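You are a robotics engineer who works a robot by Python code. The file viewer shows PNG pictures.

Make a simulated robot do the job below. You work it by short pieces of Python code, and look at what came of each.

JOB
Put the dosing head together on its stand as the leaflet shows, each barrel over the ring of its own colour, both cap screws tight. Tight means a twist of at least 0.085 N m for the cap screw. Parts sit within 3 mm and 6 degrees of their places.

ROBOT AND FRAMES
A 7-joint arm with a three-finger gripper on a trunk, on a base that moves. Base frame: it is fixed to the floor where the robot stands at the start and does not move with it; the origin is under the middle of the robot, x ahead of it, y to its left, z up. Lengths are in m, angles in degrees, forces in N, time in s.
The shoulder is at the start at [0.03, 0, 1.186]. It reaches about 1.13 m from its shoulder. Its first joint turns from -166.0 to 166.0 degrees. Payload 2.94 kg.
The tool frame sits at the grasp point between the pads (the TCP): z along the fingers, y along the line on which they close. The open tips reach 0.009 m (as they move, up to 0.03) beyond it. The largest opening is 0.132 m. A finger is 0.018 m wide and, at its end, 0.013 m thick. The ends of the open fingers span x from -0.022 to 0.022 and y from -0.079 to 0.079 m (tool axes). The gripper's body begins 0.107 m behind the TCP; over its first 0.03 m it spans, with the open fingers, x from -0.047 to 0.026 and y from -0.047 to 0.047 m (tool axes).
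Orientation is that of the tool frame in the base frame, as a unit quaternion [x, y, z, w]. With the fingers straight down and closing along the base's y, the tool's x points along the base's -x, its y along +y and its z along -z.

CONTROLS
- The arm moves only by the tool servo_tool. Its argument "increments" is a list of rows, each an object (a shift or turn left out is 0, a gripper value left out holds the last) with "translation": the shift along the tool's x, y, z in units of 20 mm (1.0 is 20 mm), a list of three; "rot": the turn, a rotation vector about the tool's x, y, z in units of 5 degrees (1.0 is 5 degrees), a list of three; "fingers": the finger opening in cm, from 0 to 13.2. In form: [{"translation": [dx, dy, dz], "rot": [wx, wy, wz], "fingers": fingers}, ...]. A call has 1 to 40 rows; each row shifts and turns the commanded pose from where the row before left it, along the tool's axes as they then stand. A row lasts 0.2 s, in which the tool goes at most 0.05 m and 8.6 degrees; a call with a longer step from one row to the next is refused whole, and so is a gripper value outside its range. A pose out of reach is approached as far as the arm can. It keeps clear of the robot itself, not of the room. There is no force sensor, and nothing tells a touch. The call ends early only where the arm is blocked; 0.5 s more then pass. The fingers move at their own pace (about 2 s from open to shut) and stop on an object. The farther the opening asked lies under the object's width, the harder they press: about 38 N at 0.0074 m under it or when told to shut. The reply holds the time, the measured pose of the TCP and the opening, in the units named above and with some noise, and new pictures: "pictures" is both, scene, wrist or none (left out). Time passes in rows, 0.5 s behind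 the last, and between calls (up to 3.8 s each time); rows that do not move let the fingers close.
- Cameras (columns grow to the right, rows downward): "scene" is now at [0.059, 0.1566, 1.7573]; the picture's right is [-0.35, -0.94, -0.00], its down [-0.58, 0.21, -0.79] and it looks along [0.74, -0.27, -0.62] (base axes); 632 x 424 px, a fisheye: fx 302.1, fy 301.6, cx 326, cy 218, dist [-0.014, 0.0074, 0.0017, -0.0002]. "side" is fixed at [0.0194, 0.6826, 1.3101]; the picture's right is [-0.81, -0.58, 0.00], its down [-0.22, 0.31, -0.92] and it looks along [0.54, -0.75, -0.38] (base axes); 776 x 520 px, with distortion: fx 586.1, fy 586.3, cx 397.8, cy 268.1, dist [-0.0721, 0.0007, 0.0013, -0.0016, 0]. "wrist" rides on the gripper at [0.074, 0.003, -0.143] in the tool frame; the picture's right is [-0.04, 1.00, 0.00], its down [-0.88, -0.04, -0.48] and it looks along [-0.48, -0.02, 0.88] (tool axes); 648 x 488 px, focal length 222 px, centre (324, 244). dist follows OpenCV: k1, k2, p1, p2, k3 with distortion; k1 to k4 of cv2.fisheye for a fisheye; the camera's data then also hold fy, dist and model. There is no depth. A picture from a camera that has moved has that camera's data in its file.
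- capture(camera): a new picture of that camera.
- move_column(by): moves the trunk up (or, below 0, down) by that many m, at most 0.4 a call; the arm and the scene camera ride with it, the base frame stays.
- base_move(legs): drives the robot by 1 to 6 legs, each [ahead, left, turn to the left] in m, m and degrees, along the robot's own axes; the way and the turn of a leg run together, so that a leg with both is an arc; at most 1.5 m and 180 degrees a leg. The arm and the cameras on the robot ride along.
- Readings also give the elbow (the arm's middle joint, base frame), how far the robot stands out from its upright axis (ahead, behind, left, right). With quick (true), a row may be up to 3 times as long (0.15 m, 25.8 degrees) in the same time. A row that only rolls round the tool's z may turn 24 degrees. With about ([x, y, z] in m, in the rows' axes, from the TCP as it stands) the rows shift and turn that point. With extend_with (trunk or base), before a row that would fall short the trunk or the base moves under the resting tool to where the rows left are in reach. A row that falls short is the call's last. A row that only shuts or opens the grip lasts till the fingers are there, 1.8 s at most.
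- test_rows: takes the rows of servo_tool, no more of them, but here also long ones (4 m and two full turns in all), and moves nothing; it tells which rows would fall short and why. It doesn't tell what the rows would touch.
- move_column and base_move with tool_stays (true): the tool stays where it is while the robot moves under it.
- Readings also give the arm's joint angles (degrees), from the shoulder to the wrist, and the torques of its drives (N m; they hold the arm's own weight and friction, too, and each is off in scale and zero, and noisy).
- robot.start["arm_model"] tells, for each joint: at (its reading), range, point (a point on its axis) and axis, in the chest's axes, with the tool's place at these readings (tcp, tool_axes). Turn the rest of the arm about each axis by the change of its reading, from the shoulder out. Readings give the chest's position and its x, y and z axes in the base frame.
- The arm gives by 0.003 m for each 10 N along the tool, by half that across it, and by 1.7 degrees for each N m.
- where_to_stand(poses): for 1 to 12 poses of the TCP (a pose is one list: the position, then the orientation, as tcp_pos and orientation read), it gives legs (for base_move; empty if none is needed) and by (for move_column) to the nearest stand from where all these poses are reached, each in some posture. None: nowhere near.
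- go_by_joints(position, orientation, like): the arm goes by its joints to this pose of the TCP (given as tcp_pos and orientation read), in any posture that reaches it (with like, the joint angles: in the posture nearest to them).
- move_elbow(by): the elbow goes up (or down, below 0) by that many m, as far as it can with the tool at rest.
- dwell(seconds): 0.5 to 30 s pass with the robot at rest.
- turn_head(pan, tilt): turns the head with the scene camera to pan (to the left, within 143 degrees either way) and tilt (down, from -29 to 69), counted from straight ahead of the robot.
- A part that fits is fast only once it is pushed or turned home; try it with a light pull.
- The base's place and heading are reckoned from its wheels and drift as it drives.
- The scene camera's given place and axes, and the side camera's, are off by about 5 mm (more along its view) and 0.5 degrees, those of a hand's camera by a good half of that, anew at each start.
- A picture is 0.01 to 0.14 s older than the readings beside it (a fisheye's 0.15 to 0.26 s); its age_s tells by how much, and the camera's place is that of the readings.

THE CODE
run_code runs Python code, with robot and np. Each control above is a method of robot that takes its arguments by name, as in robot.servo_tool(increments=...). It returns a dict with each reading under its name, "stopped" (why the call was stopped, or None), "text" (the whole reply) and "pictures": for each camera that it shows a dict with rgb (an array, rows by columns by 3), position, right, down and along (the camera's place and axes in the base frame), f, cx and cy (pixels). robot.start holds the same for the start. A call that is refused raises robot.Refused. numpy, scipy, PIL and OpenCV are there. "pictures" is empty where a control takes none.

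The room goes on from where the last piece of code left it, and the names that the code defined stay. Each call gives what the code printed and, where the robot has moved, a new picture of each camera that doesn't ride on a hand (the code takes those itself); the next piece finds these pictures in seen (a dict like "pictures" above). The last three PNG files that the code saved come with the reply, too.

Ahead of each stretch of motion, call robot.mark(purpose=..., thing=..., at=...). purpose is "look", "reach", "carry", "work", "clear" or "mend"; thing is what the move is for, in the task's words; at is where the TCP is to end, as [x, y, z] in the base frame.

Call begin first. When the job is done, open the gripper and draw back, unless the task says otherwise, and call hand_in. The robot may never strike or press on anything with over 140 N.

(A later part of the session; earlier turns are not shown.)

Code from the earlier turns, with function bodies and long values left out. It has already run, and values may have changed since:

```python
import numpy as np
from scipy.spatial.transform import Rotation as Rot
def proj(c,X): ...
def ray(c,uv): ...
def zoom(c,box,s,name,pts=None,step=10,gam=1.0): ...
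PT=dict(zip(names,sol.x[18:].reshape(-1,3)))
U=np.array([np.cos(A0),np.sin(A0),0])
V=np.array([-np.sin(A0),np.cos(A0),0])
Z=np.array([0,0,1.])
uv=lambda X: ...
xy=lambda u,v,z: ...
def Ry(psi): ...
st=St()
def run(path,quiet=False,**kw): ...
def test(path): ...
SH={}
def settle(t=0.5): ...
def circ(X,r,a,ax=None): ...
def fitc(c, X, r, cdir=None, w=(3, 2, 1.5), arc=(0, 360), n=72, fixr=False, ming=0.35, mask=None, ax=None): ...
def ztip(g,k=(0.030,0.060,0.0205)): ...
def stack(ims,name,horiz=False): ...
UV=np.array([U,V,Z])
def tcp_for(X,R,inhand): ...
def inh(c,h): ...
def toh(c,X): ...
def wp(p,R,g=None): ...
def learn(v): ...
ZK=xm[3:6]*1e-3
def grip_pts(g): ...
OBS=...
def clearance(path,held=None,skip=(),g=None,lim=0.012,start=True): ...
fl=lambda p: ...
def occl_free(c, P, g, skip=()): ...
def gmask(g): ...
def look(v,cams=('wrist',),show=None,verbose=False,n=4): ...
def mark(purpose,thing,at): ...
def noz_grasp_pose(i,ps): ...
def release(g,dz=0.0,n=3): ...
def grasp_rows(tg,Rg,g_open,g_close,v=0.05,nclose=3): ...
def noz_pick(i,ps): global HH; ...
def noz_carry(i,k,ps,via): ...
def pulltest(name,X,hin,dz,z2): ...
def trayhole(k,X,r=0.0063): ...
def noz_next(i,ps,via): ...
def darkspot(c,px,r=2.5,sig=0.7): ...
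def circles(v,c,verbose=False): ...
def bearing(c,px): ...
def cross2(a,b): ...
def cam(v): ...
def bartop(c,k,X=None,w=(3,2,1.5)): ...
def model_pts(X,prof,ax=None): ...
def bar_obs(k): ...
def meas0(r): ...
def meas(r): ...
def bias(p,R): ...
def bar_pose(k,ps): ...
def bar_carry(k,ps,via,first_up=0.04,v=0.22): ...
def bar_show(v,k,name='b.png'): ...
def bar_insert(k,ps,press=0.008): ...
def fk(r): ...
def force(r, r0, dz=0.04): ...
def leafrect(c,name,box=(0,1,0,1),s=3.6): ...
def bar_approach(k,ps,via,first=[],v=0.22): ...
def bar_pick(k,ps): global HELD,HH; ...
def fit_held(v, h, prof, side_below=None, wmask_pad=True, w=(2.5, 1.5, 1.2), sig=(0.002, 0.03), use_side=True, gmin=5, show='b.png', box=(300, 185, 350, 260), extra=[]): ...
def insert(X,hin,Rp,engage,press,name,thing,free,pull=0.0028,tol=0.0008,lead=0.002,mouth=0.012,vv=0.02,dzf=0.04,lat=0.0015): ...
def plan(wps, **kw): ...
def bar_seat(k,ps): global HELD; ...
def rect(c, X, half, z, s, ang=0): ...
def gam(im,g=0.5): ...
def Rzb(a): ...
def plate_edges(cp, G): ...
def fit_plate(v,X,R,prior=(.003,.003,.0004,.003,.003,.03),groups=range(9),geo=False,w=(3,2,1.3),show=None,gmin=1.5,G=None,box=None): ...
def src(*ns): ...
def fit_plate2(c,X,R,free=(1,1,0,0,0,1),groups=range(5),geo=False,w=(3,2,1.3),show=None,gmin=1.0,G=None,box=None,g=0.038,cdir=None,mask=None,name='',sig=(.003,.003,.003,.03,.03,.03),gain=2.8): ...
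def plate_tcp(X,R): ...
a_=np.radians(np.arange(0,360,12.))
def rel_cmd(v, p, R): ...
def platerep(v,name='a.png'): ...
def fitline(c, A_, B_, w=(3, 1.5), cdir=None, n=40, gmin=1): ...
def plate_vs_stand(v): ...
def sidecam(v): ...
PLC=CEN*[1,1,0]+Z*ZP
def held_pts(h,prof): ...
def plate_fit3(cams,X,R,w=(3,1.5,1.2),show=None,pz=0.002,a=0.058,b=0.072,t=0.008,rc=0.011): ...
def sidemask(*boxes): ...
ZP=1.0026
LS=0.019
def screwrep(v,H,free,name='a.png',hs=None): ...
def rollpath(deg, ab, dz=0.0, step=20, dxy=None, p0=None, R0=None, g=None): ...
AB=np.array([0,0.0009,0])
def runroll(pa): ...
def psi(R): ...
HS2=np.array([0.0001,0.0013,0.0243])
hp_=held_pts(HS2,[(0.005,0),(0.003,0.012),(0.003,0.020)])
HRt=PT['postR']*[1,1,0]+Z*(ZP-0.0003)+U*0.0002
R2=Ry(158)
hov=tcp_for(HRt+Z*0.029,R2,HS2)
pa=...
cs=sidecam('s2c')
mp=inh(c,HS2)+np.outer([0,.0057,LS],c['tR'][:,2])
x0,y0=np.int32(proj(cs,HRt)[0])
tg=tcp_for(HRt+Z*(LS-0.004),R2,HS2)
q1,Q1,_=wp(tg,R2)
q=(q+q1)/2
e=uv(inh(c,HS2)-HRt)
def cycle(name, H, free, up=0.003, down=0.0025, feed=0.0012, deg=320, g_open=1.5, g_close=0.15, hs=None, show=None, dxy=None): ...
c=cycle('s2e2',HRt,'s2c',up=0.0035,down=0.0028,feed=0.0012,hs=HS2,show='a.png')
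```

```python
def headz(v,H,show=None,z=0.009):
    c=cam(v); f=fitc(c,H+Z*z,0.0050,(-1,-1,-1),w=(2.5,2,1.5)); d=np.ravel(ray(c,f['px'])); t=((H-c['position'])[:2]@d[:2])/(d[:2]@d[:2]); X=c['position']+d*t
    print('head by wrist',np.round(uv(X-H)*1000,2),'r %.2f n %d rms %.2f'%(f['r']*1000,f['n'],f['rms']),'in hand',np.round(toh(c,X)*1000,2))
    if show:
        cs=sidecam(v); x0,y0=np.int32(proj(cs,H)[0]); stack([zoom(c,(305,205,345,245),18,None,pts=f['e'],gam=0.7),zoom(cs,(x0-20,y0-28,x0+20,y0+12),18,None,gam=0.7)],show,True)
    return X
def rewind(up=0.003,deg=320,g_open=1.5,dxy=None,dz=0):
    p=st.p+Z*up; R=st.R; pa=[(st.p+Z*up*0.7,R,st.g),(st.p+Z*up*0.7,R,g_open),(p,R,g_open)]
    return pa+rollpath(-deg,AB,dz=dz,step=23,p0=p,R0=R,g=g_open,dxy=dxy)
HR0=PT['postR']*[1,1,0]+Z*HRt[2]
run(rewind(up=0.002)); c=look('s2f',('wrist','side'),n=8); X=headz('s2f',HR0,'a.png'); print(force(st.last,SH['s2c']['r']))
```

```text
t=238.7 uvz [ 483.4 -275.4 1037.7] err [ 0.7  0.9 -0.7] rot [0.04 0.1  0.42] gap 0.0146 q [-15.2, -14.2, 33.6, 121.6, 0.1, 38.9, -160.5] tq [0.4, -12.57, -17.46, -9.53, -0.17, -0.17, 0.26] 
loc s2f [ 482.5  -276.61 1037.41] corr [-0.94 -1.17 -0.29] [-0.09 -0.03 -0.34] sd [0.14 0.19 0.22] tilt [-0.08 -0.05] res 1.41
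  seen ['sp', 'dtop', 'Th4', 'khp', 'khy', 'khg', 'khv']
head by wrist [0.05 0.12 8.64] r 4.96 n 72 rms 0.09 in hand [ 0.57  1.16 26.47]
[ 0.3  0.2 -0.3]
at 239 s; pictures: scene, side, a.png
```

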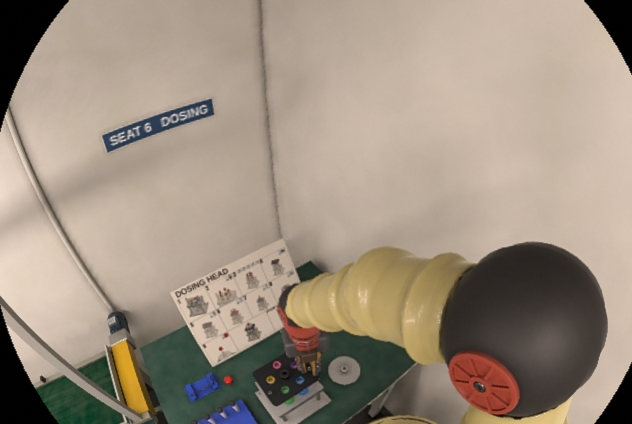

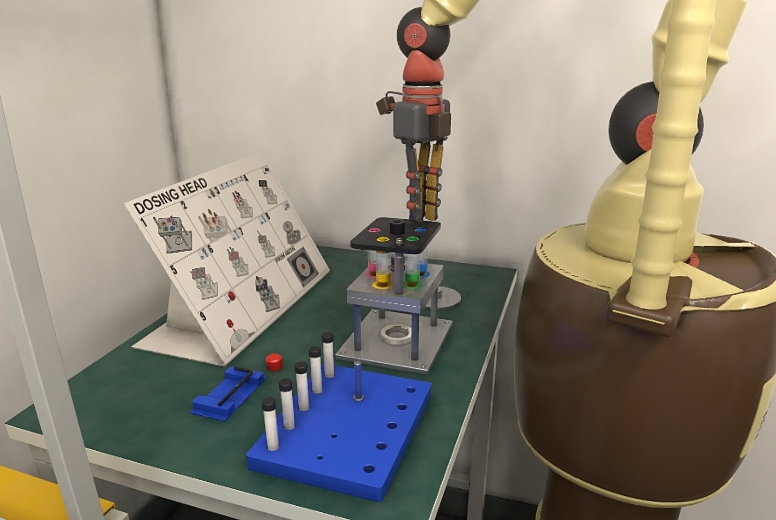

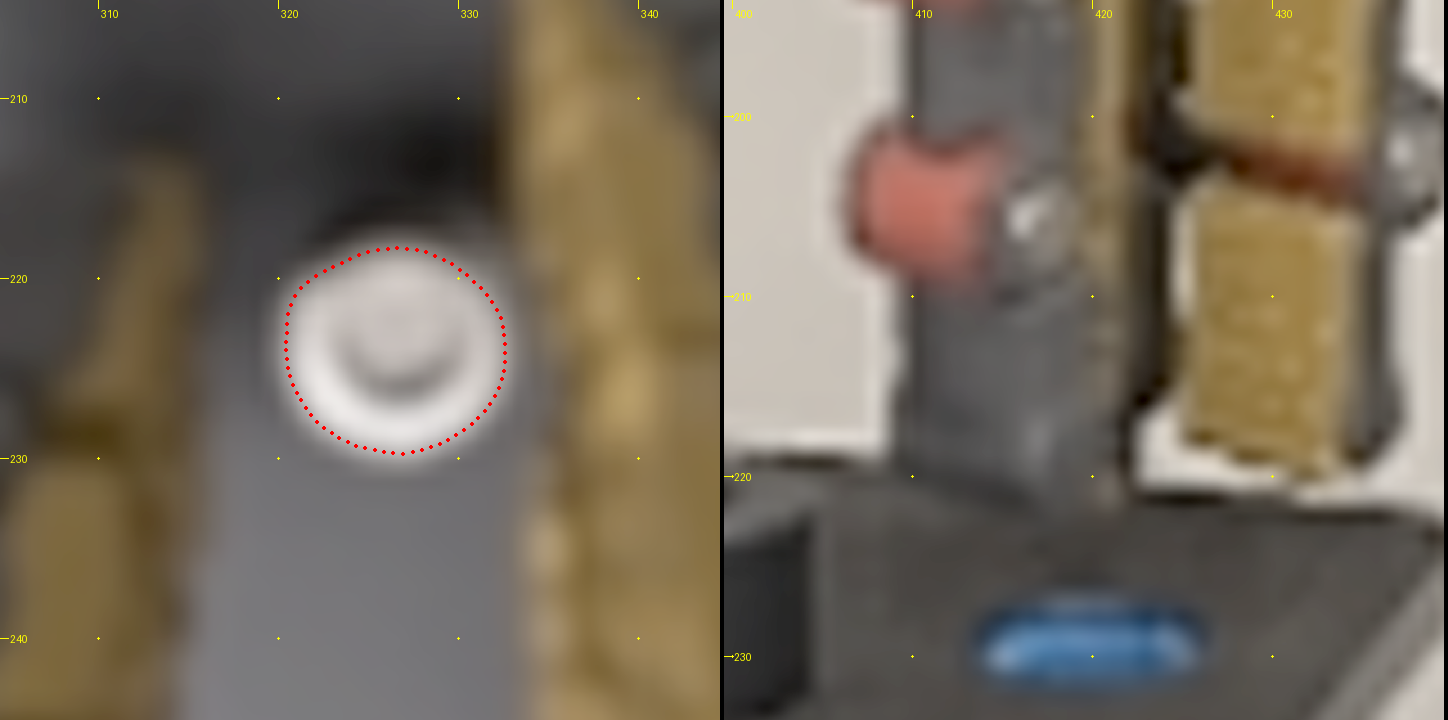

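```python
def grip(dz,g=0.15): p=st.p+Z*dz; return [(p,st.R,st.g),(p,st.R,g),(p,st.R,g)]
run(grip(-0.0024)); c=screwrep('s2g',HR0,'s2c',None,hs=HS2); za=c['tp'][2]; zr=meas(st.last)[0][2]
run(rollpath(320,AB,dz=-0.0012,step=23)); c=screwrep('s2h',HR0,'s2c','a.png',hs=HS2); print('advance',(za-c['tp'][2])*1000,(zr-meas(st.last)[0][2])*1000)
```

```text
t=240.4 uvz [ 484.7 -276.7 1033.8] err [ 2.  -0.4 -2.2] rot [ 0.29  0.13 -0.04] gap 0.0064 q [-14.7, -14.0, 33.9, 121.7, 0.7, 38.3, -161.0] tq [0.99, -12.5, -17.65, -9.26, -0.36, 0.29, 0.05] 
loc s2g [ 483.2  -277.15 1034.04] corr [-1.52 -0.46  0.24] [ 0.03 -0.07  0.05] sd [0.13 0.19 0.23] tilt [-0.07  0.32] res 1.61
  seen ['sp', 'dtop', 'Th3', 'khp', 'khy', 'khg', 'khv']
head top - hole [ 0.2743 -0.215   7.4328] force [ 1.8  1.2 -2. ]
t=243.9 uvz [ 482.  -275.5 1033.8] err [-0.1  0.6 -0.4] rot [ 0.08 -0.04 -0.13] gap 0.0049 q [-15.0, -13.7, 33.3, 122.2, 0.2, 37.9, 159.7] tq [0.88, -12.47, -16.34, -8.23, -0.49, 0.18, 0.06] 
loc s2h [ 482.29 -276.85 1033.45] corr [ 0.25 -1.33 -0.35] [-0.08  0.03  0.2 ] sd [0.11 0.11 0.24] tilt [0.08 0.04] res 1.5
  seen ['sp', 'dtop', 'Th2', 'Th3', 'Th5', 'Th4', 'khp', 'khy', 'khg', 'khb', 'khv']
head top - hole [ 0.3213 -0.0065  6.8512] force [1.6 1.8 1. ]
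advance 0.5876969546512179 0.0
at 244 s; pictures: scene, side, a.png
```

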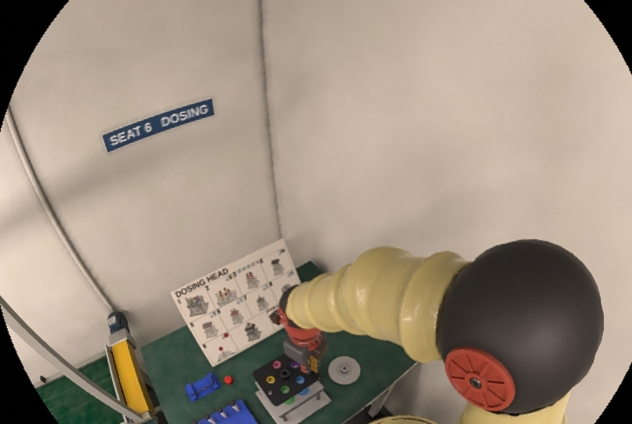

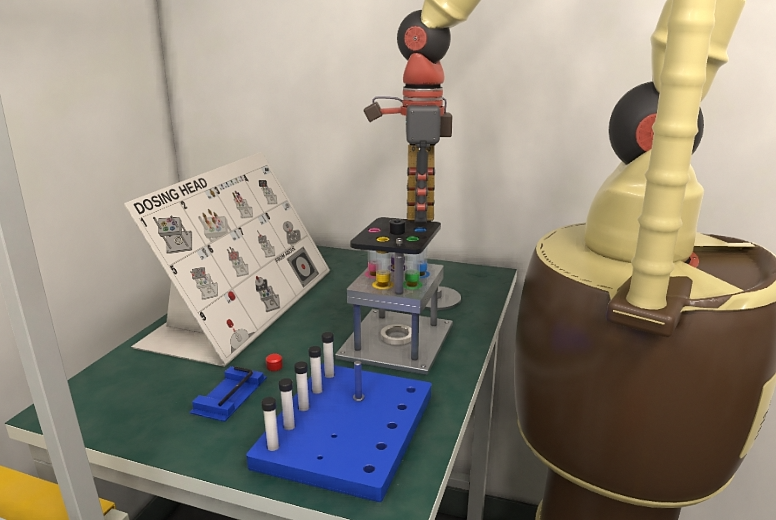

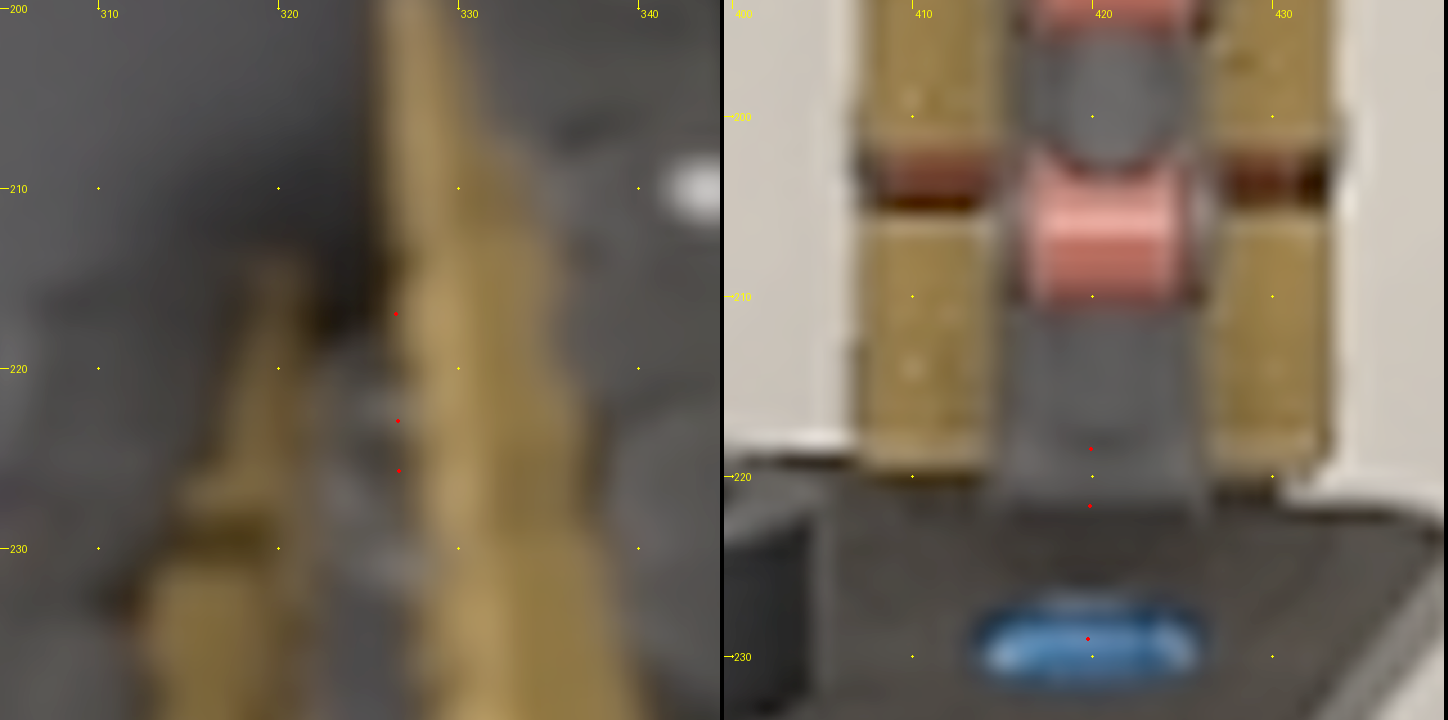

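```python
def rollsteps(steps,ab,dz,p0,R0,g):
    f=np.cumsum(steps); X=p0+R0@ab; out=[]
    for a in f:
        R=R0@Rot.from_euler('z',a,degrees=True).as_matrix(); out.append((X+Z*dz*a/f[-1]-R@ab,R,g))
    return out
def stroke_steps(deg): 
    end=[14,7,3,1.5]; rest=deg-sum(end); n=int(np.ceil(rest/23+0.5)); s=rest/(n-0.5); return [s/2]+[s]*(n-1)+end
def cycle(name,H,free,up=0.0012,net=-0.0006,feed=0.0007,back=326,deg=326,g_open=1.5,g_close=0.15,hs=None,show=None,dxy=None):
    R=st.R; p=st.p+Z*up; pa=[(st.p,R,g_open),(p,R,g_open)]
    pa+=rollpath(-back,AB,dz=0,step=23,p0=p,R0=R,g=g_open,dxy=dxy); p,R,_=pa[-1]; p=p+Z*(net+feed-up); pa+=[(p,R,g_open),(p,R,g_close),(p,R,g_close)]
    pa+=rollsteps(stroke_steps(deg),AB,-feed,p,R,g_close)
    mark('work','cap screw',pa[-1][0]+bias(*pa[-1][:2])[:3]); run(pa)
    return screwrep(name,H,free,show,hs=hs)
c=cycle('s2i',HR0,'s2c',back=324,deg=328,hs=HS2)
if st.last['joint torques'][6]<0.17: c=cycle('s2j',HR0,'s2c',net=-0.0004,back=328,deg=328,hs=HS2,show='a.png')
```

```text
t=253.4 uvz [ 482.2 -275.5 1030.3] err [-0.   0.7 -3.4] rot [ 0.08 -0.17  0.18] gap 0.0057 q [-15.2, -13.5, 33.3, 122.4, 0.1, 37.5, 163.8] tq [-1.14, -15.39, -20.08, -11.34, 0.23, 0.13, 0.01] 
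loc s2i [ 482.36 -276.85 1031.27] corr [ 0.19 -1.39  0.97] [-0.03  0.14  0.45] sd [0.11 0.11 0.22] tilt [0.09 0.08] res 1.5
  seen ['sp', 'dtop', 'Th2', 'Th3', 'Th5', 'Th4', 'khp', 'khy', 'khg', 'khb', 'khv']
head top - hole [ 0.3169 -0.0121  4.667 ] force [ 1.2 -2.4 -8.3]
t=263.0 uvz [ 482.4 -275.5 1034.5] err [0.2 0.6 1.2] rot [-0.04 -0.17  0.18] gap 0.005 q [-15.3, -13.5, 33.0, 122.4, -0.1, 37.8, 164.2] tq [-1.23, -12.8, -17.71, -9.59, 0.16, -0.04, 0.04] 
loc s2j [ 482.4  -276.64 1033.58] corr [ 0.04 -1.12 -0.92] [-0.08  0.09  0.14] sd [0.12 0.12 0.26] tilt [ 0.14 -0.09] res 1.76
  seen ['sp', 'dtop', 'Th2', 'Th3', 'Th5', 'Th4', 'khp', 'khy', 'khg', 'khb', 'khv']
head top - hole [0.3671 0.124  6.98  ] force [ 0.6 -2.1 -1.3]
at 263 s; pictures: scene, side, a.png
```

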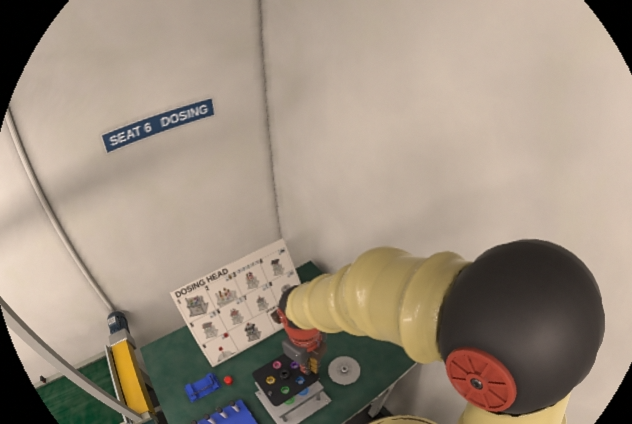

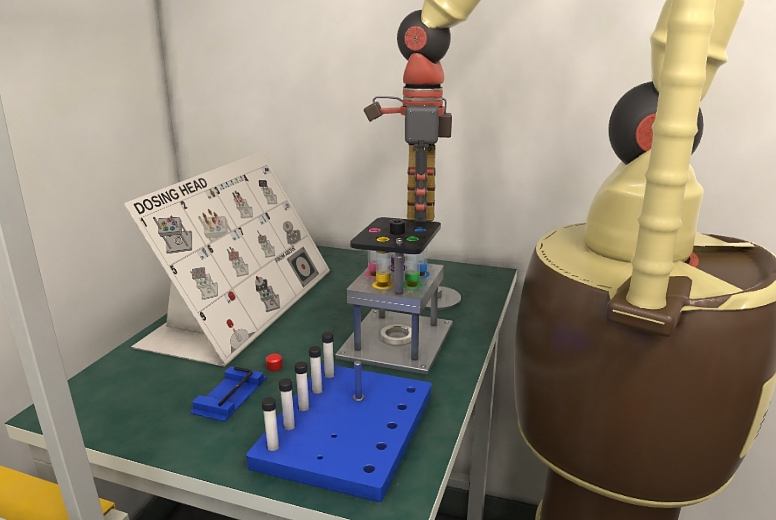

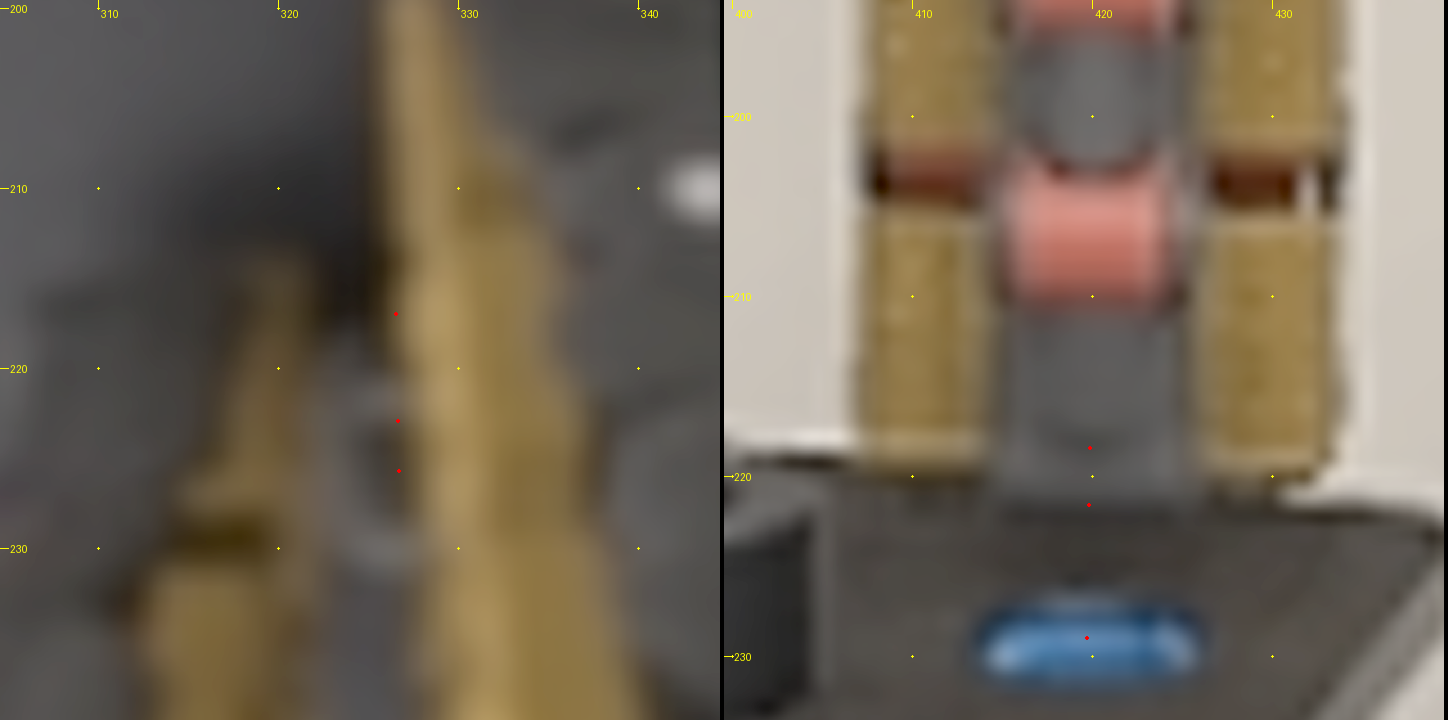

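```python
vs=['s2d2','s2e1','s2e2','s2g','s2h','s2i','s2j']; ims=[]
for v in vs:
    cc=dict(cam(v)); sub=cc['rgb'][212:238,318:332].astype(float); lo,hi=np.percentile(sub,2),np.percentile(sub[:,4:9],99); cc['rgb']=np.clip((cc['rgb']-lo)/(hi-lo)*230,0,255).astype(np.uint8)
    ims.append(zoom(cc,(318,210,332,238),17,None,step=5))
    prof=cam(v)['rgb'][:,324:327,:2].astype(float).mean((1,2)); yy=np.arange(229,234,0.05); from scipy.interpolate import CubicSpline; dd=CubicSpline(np.arange(488),prof)(yy,1); y=yy[np.argmin(dd)]
    d=np.ravel(ray(cam(v),(325.5,y))); cc=cam(v); o=toh(cc,cc['position']); dt=d@cc['tR']; t=(-0.0049-o[0])/dt[0]; zz=(o+dt*t)[2]
    print(v,'rim y %.2f'%y,'in-hand z %.2f'%(zz*1000),'head top %.2f'%((cc['tp'][2]-zz-HR0[2])*1000),'cmd z %.2f'%(SH[v]['cmd'][0][2]*1000),'tq7',SH[v]['r']['joint torques'][6],SH[v]['r'].get('chest_position',[k for k in SH[v]['r'] if 'chest' in k]))
stack(ims,'a.png',True)
print(st.last['text'])
```

```text
s2d2 rim y 231.30 in-hand z 24.43 head top 10.96 cmd z 1034.11 tq7 0.09 ['chest position', 'chest axes']
s2e1 rim y 231.45 in-hand z 24.14 head top 10.42 cmd z 1034.11 tq7 0.02 ['chest position', 'chest axes']
s2e2 rim y 231.05 in-hand z 24.90 head top 8.87 cmd z 1034.81 tq7 0.1 ['chest position', 'chest axes']
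s2g rim y 232.05 in-hand z 23.00 head top 8.74 cmd z 1034.41 tq7 0.05 ['chest position', 'chest axes']
s2h rim y 231.95 in-hand z 23.19 head top 7.96 cmd z 1033.21 tq7 0.06 ['chest position', 'chest axes']
s2i rim y 232.85 in-hand z 21.50 head top 7.46 cmd z 1032.61 tq7 0.01 ['chest position', 'chest axes']
s2j rim y 231.05 in-hand z 24.90 head top 6.37 cmd z 1032.21 tq7 0.04 ['chest position', 'chest axes']
time: 263.0
tcp_pos: [0.5389, -0.1161, 1.0345]
orientation: [0.962, 0.273, 0.002, 0.0]
finger_gap: 0.005
joint angles: [-15.3, -13.5, 33.0, 122.4, -0.1, 37.8, 164.2]
joint torques: [-1.23, -12.8, -17.71, -9.59, 0.16, -0.04, 0.04]
elbow: [0.2583, -0.1968, 1.6009]
joints allow a turn about the tool's z of: [0.0, -330.0]
trunk travel left (down, up): [-0.253, 0.287]
robot x, y, heading: [0.1683, -0.216, 0.1]
stands out: [0.459, 0.291, 0.276, 0.27]
chest position: [0.1719, -0.2114, 1.1887]
chest axes: [[1.0, 0.0062, -0.0028], [-0.0062, 1.0, -0.0011], [0.0028, 0.0011, 1.0]]
head pan, tilt: [-20.2, 38.1]
at 263 s; pictures: a.png
```

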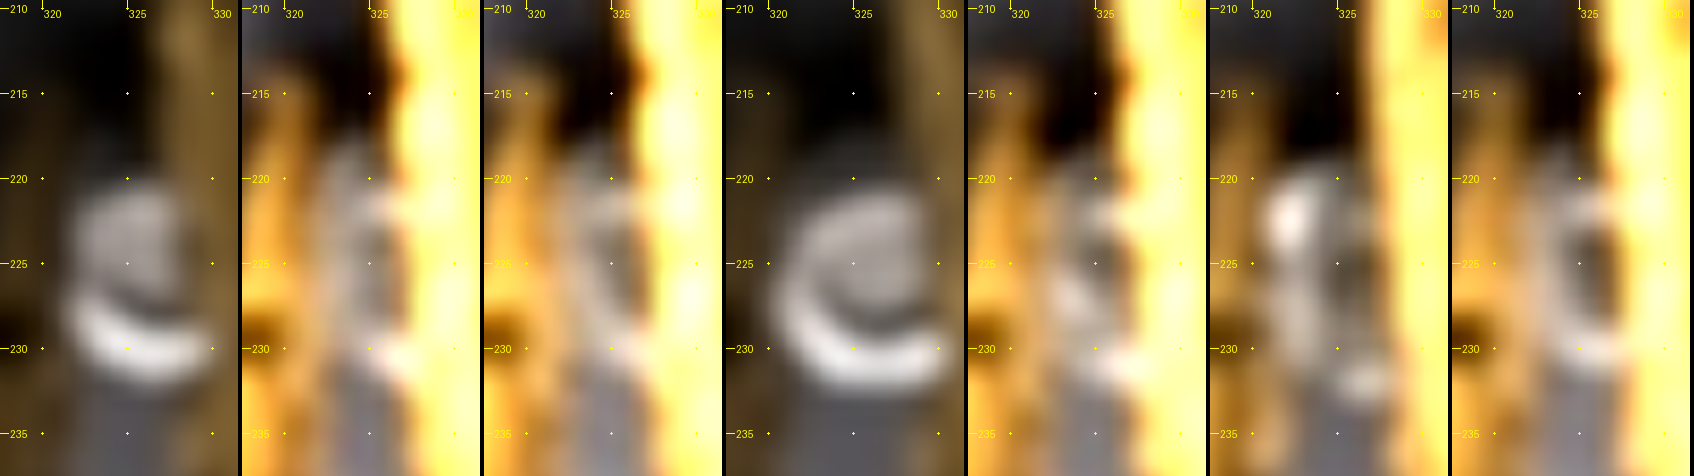

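```python
r=robot.capture(camera='side'); print([k for k in r if k!='pictures']); print(r['text'][:400])
t7=np.array([l[3]['joint torques'][6] for l in st.log]); print(len(t7),t7.mean(),t7.std(),np.median(t7))
T=[]
for i in range(4):
    r=robot.dwell(seconds=0.5); T.append(r['joint torques'][6]); 
st.last=r; print(T,r['time'],r['joint angles'])
```

```text
['stopped', 'text', 'taken']
taken
105 0.09361904761904764 0.04071091603989348 0.09
[0.16, 0.11, 0.17, 0.09] 265.0 [-15.4, -13.5, 33.0, 122.4, -0.3, 37.9, 164.2]
at 265 s; pictures: scene, side
```

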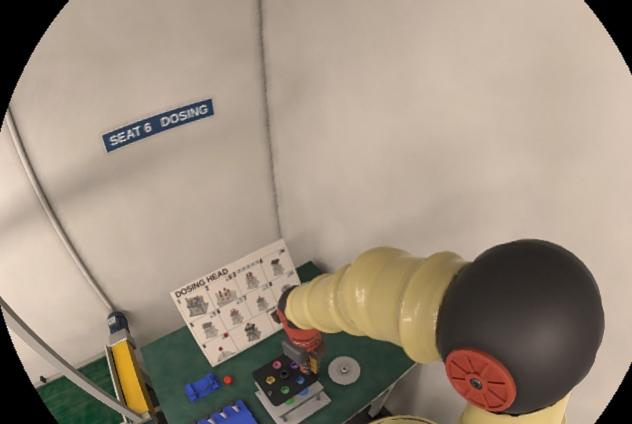

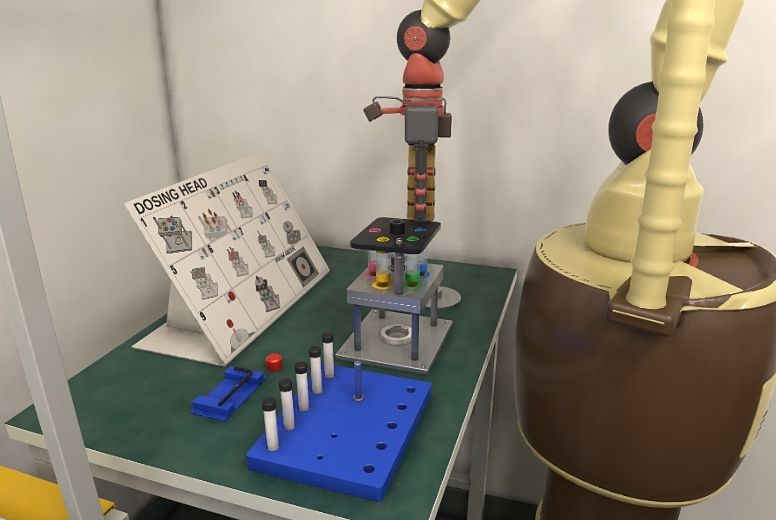

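```python
def rimz(v,H):
    prof=cam(v)['rgb'][:,324:327,:2].astype(float).mean((1,2)); yy=np.arange(228.5,234.5,0.05); y=yy[np.argmin(CubicSpline(np.arange(488),prof)(yy,1))]
    cc=cam(v); dt=np.ravel(ray(cc,(325.5,y)))@cc['tR']; o=toh(cc,cc['position']); zz=(o+dt*(-0.0049-o[0])/dt[0])[2]
    print('  in-hand z %.2f head top %.2f tips over plate %.2f'%(zz*1000,(cc['tp'][2]-zz-H[2])*1000,(cc['tp'][2]-ztip(SH[v]['r']['finger_gap'],ZK)-1.0029)*1000)); return cc['tp'][2]-zz-H[2]
def twist(n=3):
    T=[]
    for i in range(n): r=robot.dwell(seconds=0.5); T.append(r['joint torques'][6])
    st.last=r; print('  twist',T,'-> %.3f'%(np.mean(T)-0.094),'gap',r['finger_gap'],'q7',r['joint angles'][6]); return np.mean(T)-0.094
R=st.R; p=st.p+Z*0.0012; pa=[(st.p,R,1.5),(p,R,1.5)]+rollpath(-328,AB,step=23,p0=p,R0=R,g=1.5); p,R,_=pa[-1]; p=p-Z*0.0008; pa+=[(p,R,1.5),(p,R,0.15),(p,R,0.15)]
mark('work','cap screw',p+bias(p,R)[:3]); run(pa); c=screwrep('s2k',HR0,'s2c',None,hs=HS2); rimz('s2k',HR0)
run(rollsteps(stroke_steps(200),AB,-0.0003,st.p,st.R,0.15)); twist(2); c=screwrep('s2l',HR0,'s2c','a.png',hs=HS2); rimz('s2l',HR0)
```

```text
t=270.9 uvz [ 483.5 -276.3 1033.8] err [ 0.8 -0.  -0.3] rot [ 0.33 -0.1   0.08] gap 0.005 q [-14.9, -13.9, 33.5, 122.2, 0.6, 37.8, -164.8] tq [-0.02, -13.12, -16.77, -8.3, -0.1, 0.54, 0.06] 
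loc s2k [ 483.18 -276.81 1033.74] corr [-0.3  -0.52 -0.06] [-0.04 -0.04 -0.02] sd [0.13 0.18 0.21] tilt [0.15 0.29] res 1.54
  seen ['sp', 'dtop', 'Th3', 'Th5', 'khp', 'khy', 'khg', 'khv']
head top - hole [0.434  0.0773 7.1333] force [ 2.6 -0.4 -1.5]
  in-hand z 25.00 head top 6.44 tips over plate 2.96
t=273.7 uvz [ 481.7 -279.9 1032.6] err [-0.2 -1.8 -0.1] rot [-0.1  -0.05  0.13] gap 0.005 q [-14.8, -13.6, 33.1, 122.4, 0.1, 37.8, 35.5] tq [-2.33, -14.38, -18.28, -9.55, 0.77, 0.21, 0.11] 
  twist [0.15, 0.16] -> 0.061 gap 0.005 q7 35.6
loc s2l [ 481.92 -279.77 1033.08] corr [0.21 0.15 0.48] [ 0.07 -0.1  -0.09] sd [0.22 0.16 0.39] tilt [0.1  0.07] res 2.18
  seen ['sp', 'dtop', 'Th1', 'khp', 'khy', 'khg', 'khb']
head top - hole [ 0.1712 -0.6197  6.4871] force [ 2.2 -5.9 -4.7]
  in-hand z 26.06 head top 4.72 tips over plate 2.31
at 275 s; pictures: scene, side, a.png
```

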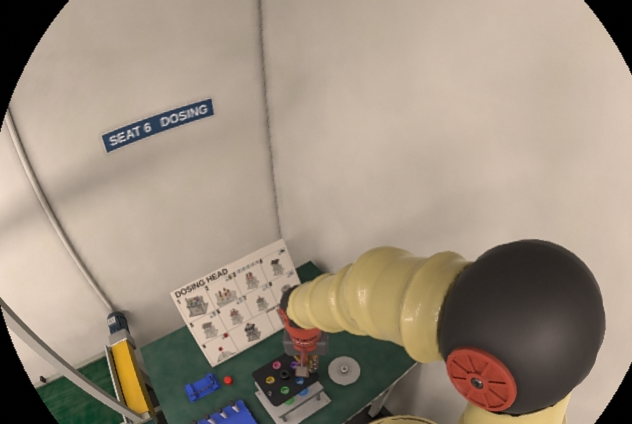

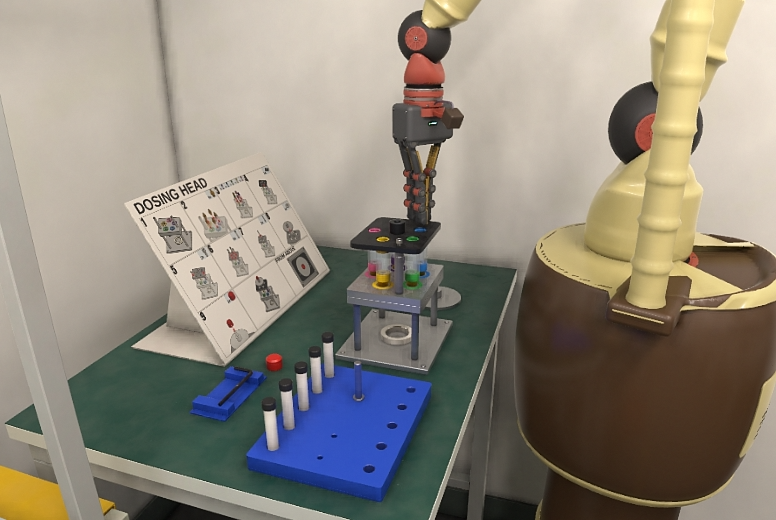

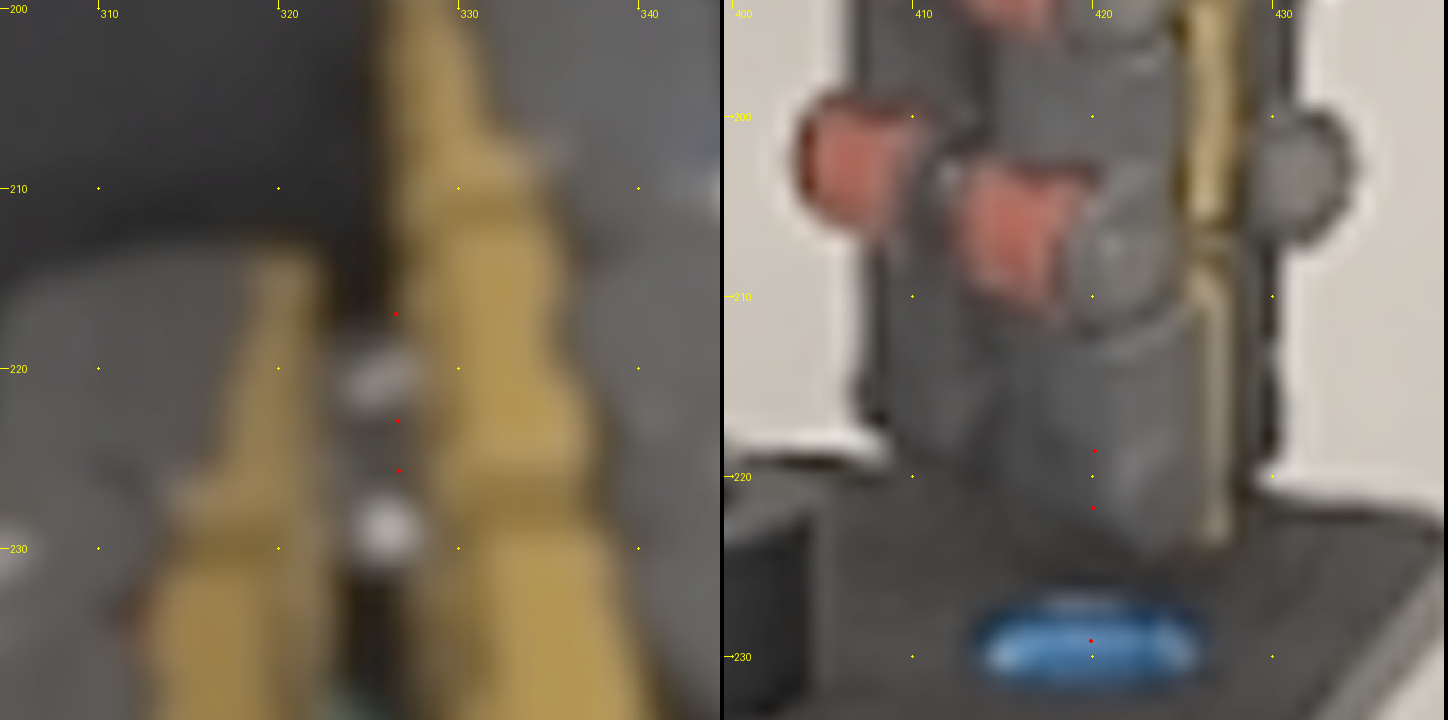

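```python
run(rollsteps(stroke_steps(126),AB,-0.0006,st.p,st.R,0.15)); twist(3); c=screwrep('s2m',HR0,'s2c','a.png',hs=HS2); rimz('s2m',HR0)
Xq,Rq=plate_fit3([(c,gmask(0.005)),(sidecam('s2m'),sidemask((400,170,445,228)))],PLC,Rzb(0.4))
```

```text
t=276.8 uvz [ 482.5 -277.  1033.2] err [ 0.4 -0.9  0.4] rot [0.09 0.29 0.57] gap 0.005 q [-15.1, -13.2, 32.9, 122.3, 0.2, 37.9, 161.2] tq [-0.57, -13.37, -17.44, -8.91, 0.37, 0.05, 0.21] 
  twist [0.19, 0.26, 0.2] -> 0.123 gap 0.005 q7 161.3
loc s2m [ 482.58 -276.81 1033.07] corr [ 0.07  0.22 -0.13] [-0.07 -0.04 -0.08] sd [0.11 0.14 0.24] tilt [-0.19  0.16] res 1.65
  seen ['sp', 'dtop', 'Th2', 'Th3', 'Th5', 'Th4', 'khp', 'khy', 'khg', 'khb', 'khv']
head top - hole [0.4551 0.0692 6.4622] force [ 0.8 -2.6 -0.5]
  in-hand z 25.39 head top 5.38 tips over plate 2.29
plate - nominal [0.07 0.08 0.68] angle 0.33 tilt [ 0.07 -0.01] bias px [-0.12  0.02] rms [0.19, 0.11] [127, 132]
   postL hole - post [-0.09 -0.22  8.34]
   postR hole - post [ 0.33 -0.16  8.32]
at 278 s; pictures: scene, side, a.png
```

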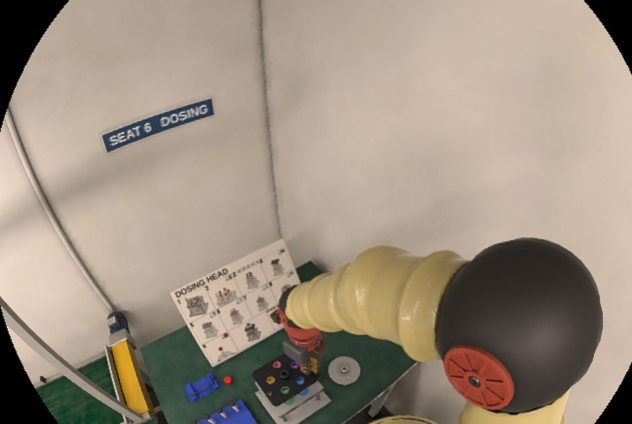

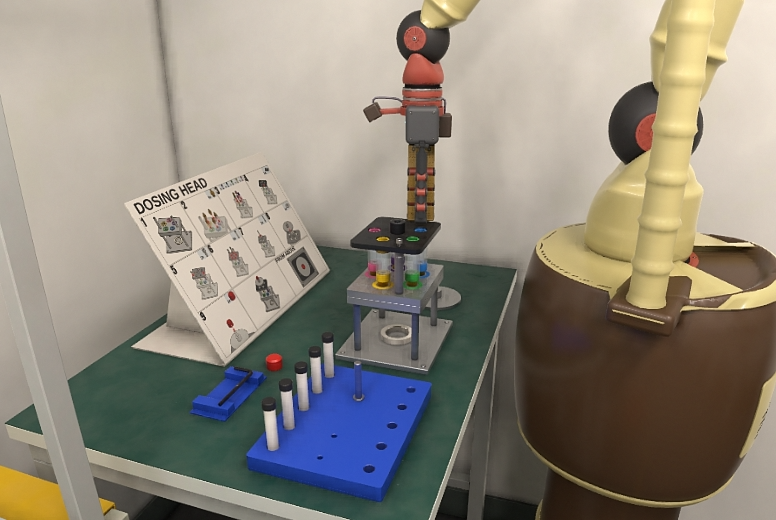

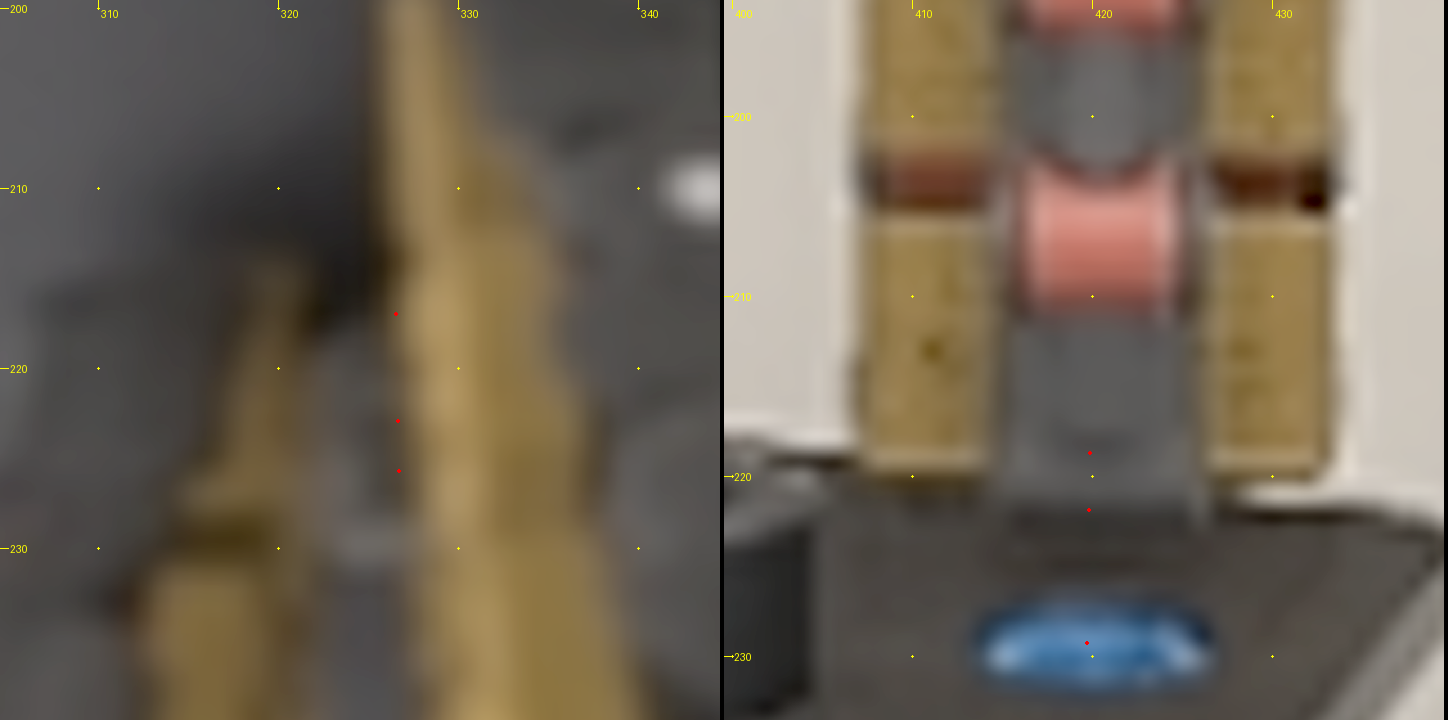

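```python
AB=np.array([0,0.0013,0]); ZPL=1.0027
def pinch_path(v,H,back,hz=0.0242,g_open=1.6,hx=0.0065,ztop=0.0056):
    # from the centred grip: open, wind back and shift until the head lies on one finger's flat
    c=cam(v); Rt=c['tR']@Rot.from_euler('z',-back,degrees=True).as_matrix(); tg=tcp_for(H*[1,1,0]+Z*(ZPL+ztop),Rt,[hx,0.0003,hz-0.0000])
    R=st.R; p=st.p+Z*0.001; Rn=R@Rot.from_euler('z',-back,degrees=True).as_matrix(); q=tg-bias(st.p,Rn)[:3]
    pa=[(st.p,R,g_open),(p,R,g_open)]+rollpath(-back,AB,step=23,p0=p,R0=R,g=g_open)
    return pa+plan([(q+Z*0.001,Rn,g_open)],v=0.03,p0=pa[-1][0],R_0=pa[-1][1],g0=g_open),tg
pa,tg=pinch_path('s2m',HR0,130)
mark('work','cap screw',tg); run(pa); settle(); c=look('s2n',('wrist','side'),n=8); X=headz('s2n',HR0,'a.png',z=0.006); print(toh(c,HR0*[1,1,0]+Z*(ZPL+0.0056))*1000)
```

```text
t=281.5 uvz [ 487.7 -282.1 1035.8] err [-0.2 -0.2  2.3] rot [-0.25 -0.1  -0.01] gap 0.016 q [-14.3, -13.1, 33.0, 121.7, 0.1, 38.1, 31.0] tq [0.27, -12.67, -17.28, -9.42, -0.1, -0.07, 0.09] 
t=282.0 uvz [ 487.7 -282.  1035.9] err [-0.3 -0.1  2.4] rot [-0.25 -0.1  -0.01] gap 0.016 q [-14.3, -13.1, 33.0, 121.7, 0.1, 38.1, 31.1] tq [0.04, -13.04, -17.02, -9.35, -0.14, -0.23, 0.15] 
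loc s2n [ 486.75 -281.77 1034.58] corr [-0.9   0.24 -1.32] [ 0.04 -0.04 -0.02] sd [0.22 0.2  0.37] tilt [ 0.15 -0.01] res 2.27
  seen ['sp', 'dtop', 'Th1', 'khp', 'khy', 'khg', 'khb']
head by wrist [-0.04 -0.06  6.97] r 5.25 n 67 rms 0.18 in hand [ 5.67  0.62 25.3 ]
[ 5.6689  0.6869 26.268 ]
at 282 s; pictures: scene, side, a.png
```

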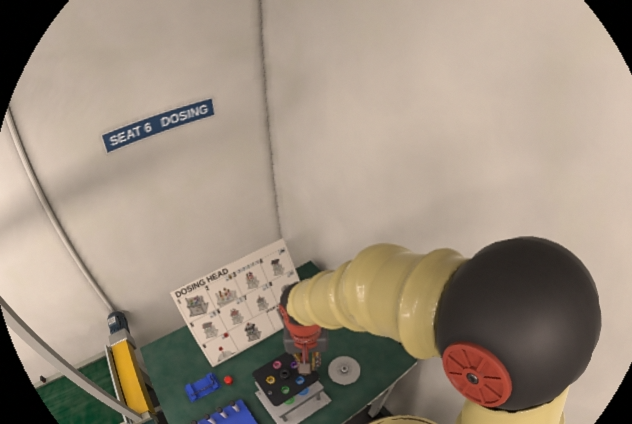

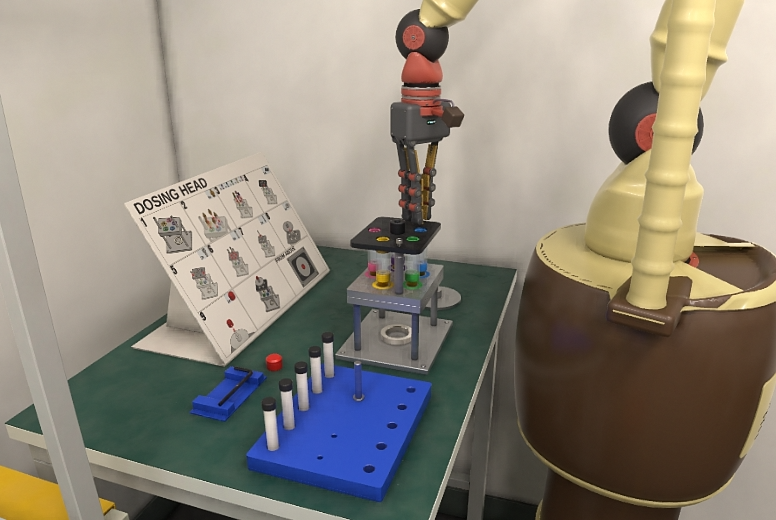

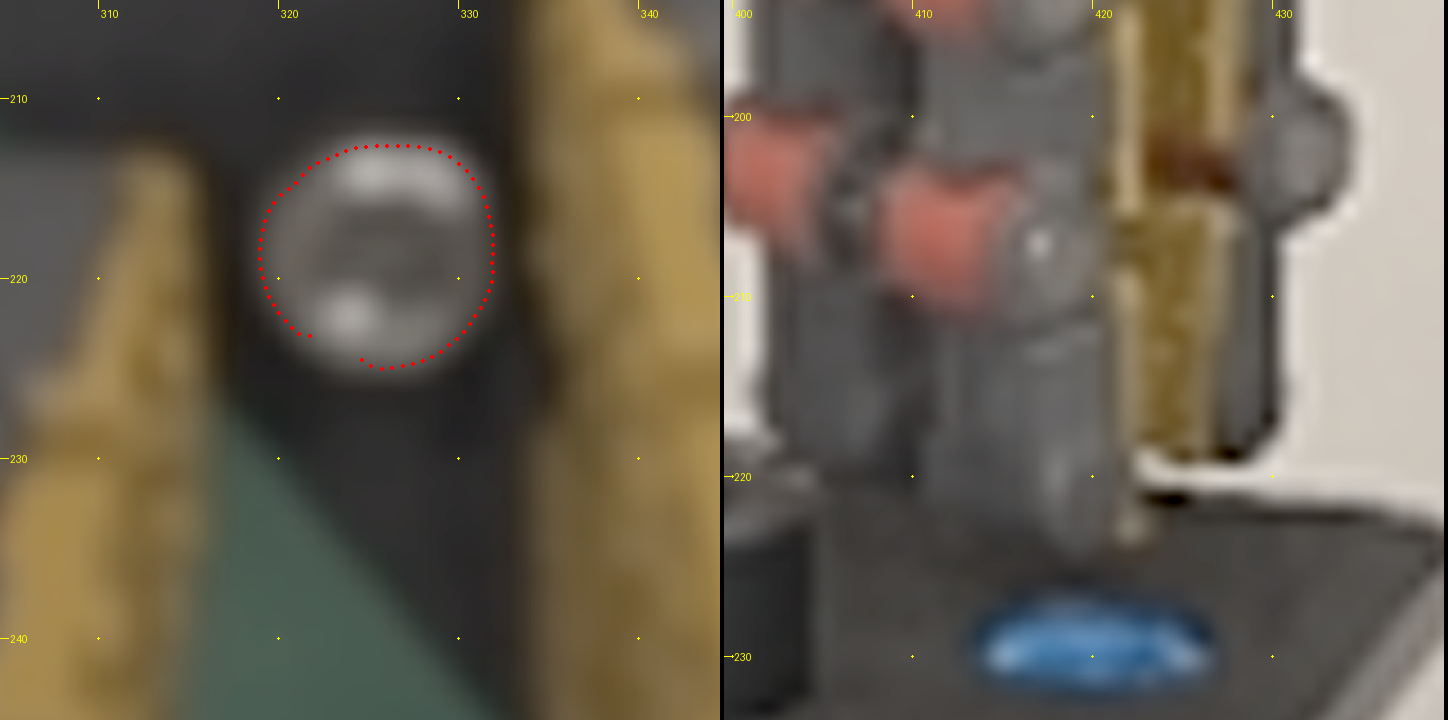

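```python
p=st.p-st.R[:,0]*0.0005-Z*0.0022; run([(p,st.R,1.6),(p,st.R,1.6),(p,st.R,0.0),(p,st.R,0.0)])
c=screwrep('s2o',HR0,'s2n',None,hs=np.array([0.0065,0.0003,0.024])); print('tips over plate',(c['tp'][2]-ztip(st.last['finger_gap'],ZK)-ZPL)*1000,toh(c,HR0*[1,1,0]+Z*(ZPL+0.0056))*1000)
ABp=toh(c,HR0*[1,1,0]+Z*(ZPL+0.0056))*[1,1,0]
run(rollsteps([4,8,8,8,7,3.5,1.5],ABp,0,st.p,st.R,0.0)); twist(3); c=screwrep('s2p',HR0,'s2n','a.png',hs=np.array([0.0065,0.0003,0.024])); print('tips over plate',(c['tp'][2]-ztip(st.last['finger_gap'],ZK)-ZPL)*1000,toh(c,HR0*[1,1,0]+Z*(ZPL+0.0056))*1000)
F=force(st.last,SH['s2n']['r'])@UV; print('torque of the side force',np.cross(c['tR']@ABp,F)@c['tR'][:,2])
```

```text
t=283.8 uvz [ 487.7 -282.  1031.9] err [-0.7  0.2  0.6] rot [-0.3  -0.2  -0.14] gap 0.0088 q [-14.4, -12.7, 33.2, 121.5, 0.0, 37.8, 31.4] tq [0.22, -12.64, -17.09, -9.59, -0.02, -0.02, -0.08] 
loc s2o [ 487.6  -281.6  1031.97] corr [-0.06  0.4   0.07] [ 0.09  0.06 -0.04] sd [0.17 0.14 0.31] tilt [ 0.14 -0.01] res 2.22
  seen ['sp', 'dtop', 'Th1', 'khp', 'khy', 'khg', 'khb']
head top - hole [-0.0603  0.3302  5.6536] force [ 0.5 -0.5 -0.8]
tips over plate 0.9084302701789504 [ 6.2639  0.0612 23.6537]
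t=285.5 uvz [ 484.8 -281.8 1032.2] err [-0.1  2.7  1. ] rot [0.38 0.13 0.29] gap 0.0094 q [-13.6, -13.0, 33.1, 121.9, 1.0, 38.0, 69.6] tq [1.18, -12.38, -16.95, -9.5, -0.82, -0.36, 0.07] 
  twist [0.21, 0.13, 0.14] -> 0.066 gap 0.0094 q7 69.7
loc s2p [ 484.02 -282.45 1032.89] corr [-0.75 -0.62  0.69] [ 0.01 -0.01  0.16] sd [0.21 0.12 0.4 ] tilt [0.01 0.5 ] res 2.54
  seen ['khp', 'khy', 'khg', 'khb', 'khv']
head top - hole [-0.0002  2.1179  6.6417] force [-0.4  3.5  0.8]
tips over plate 1.7571485513696583 [ 4.4603 -0.2904 24.6232]
torque of the side force 0.0034888048450101073
at 287 s; pictures: scene, side, a.png
```

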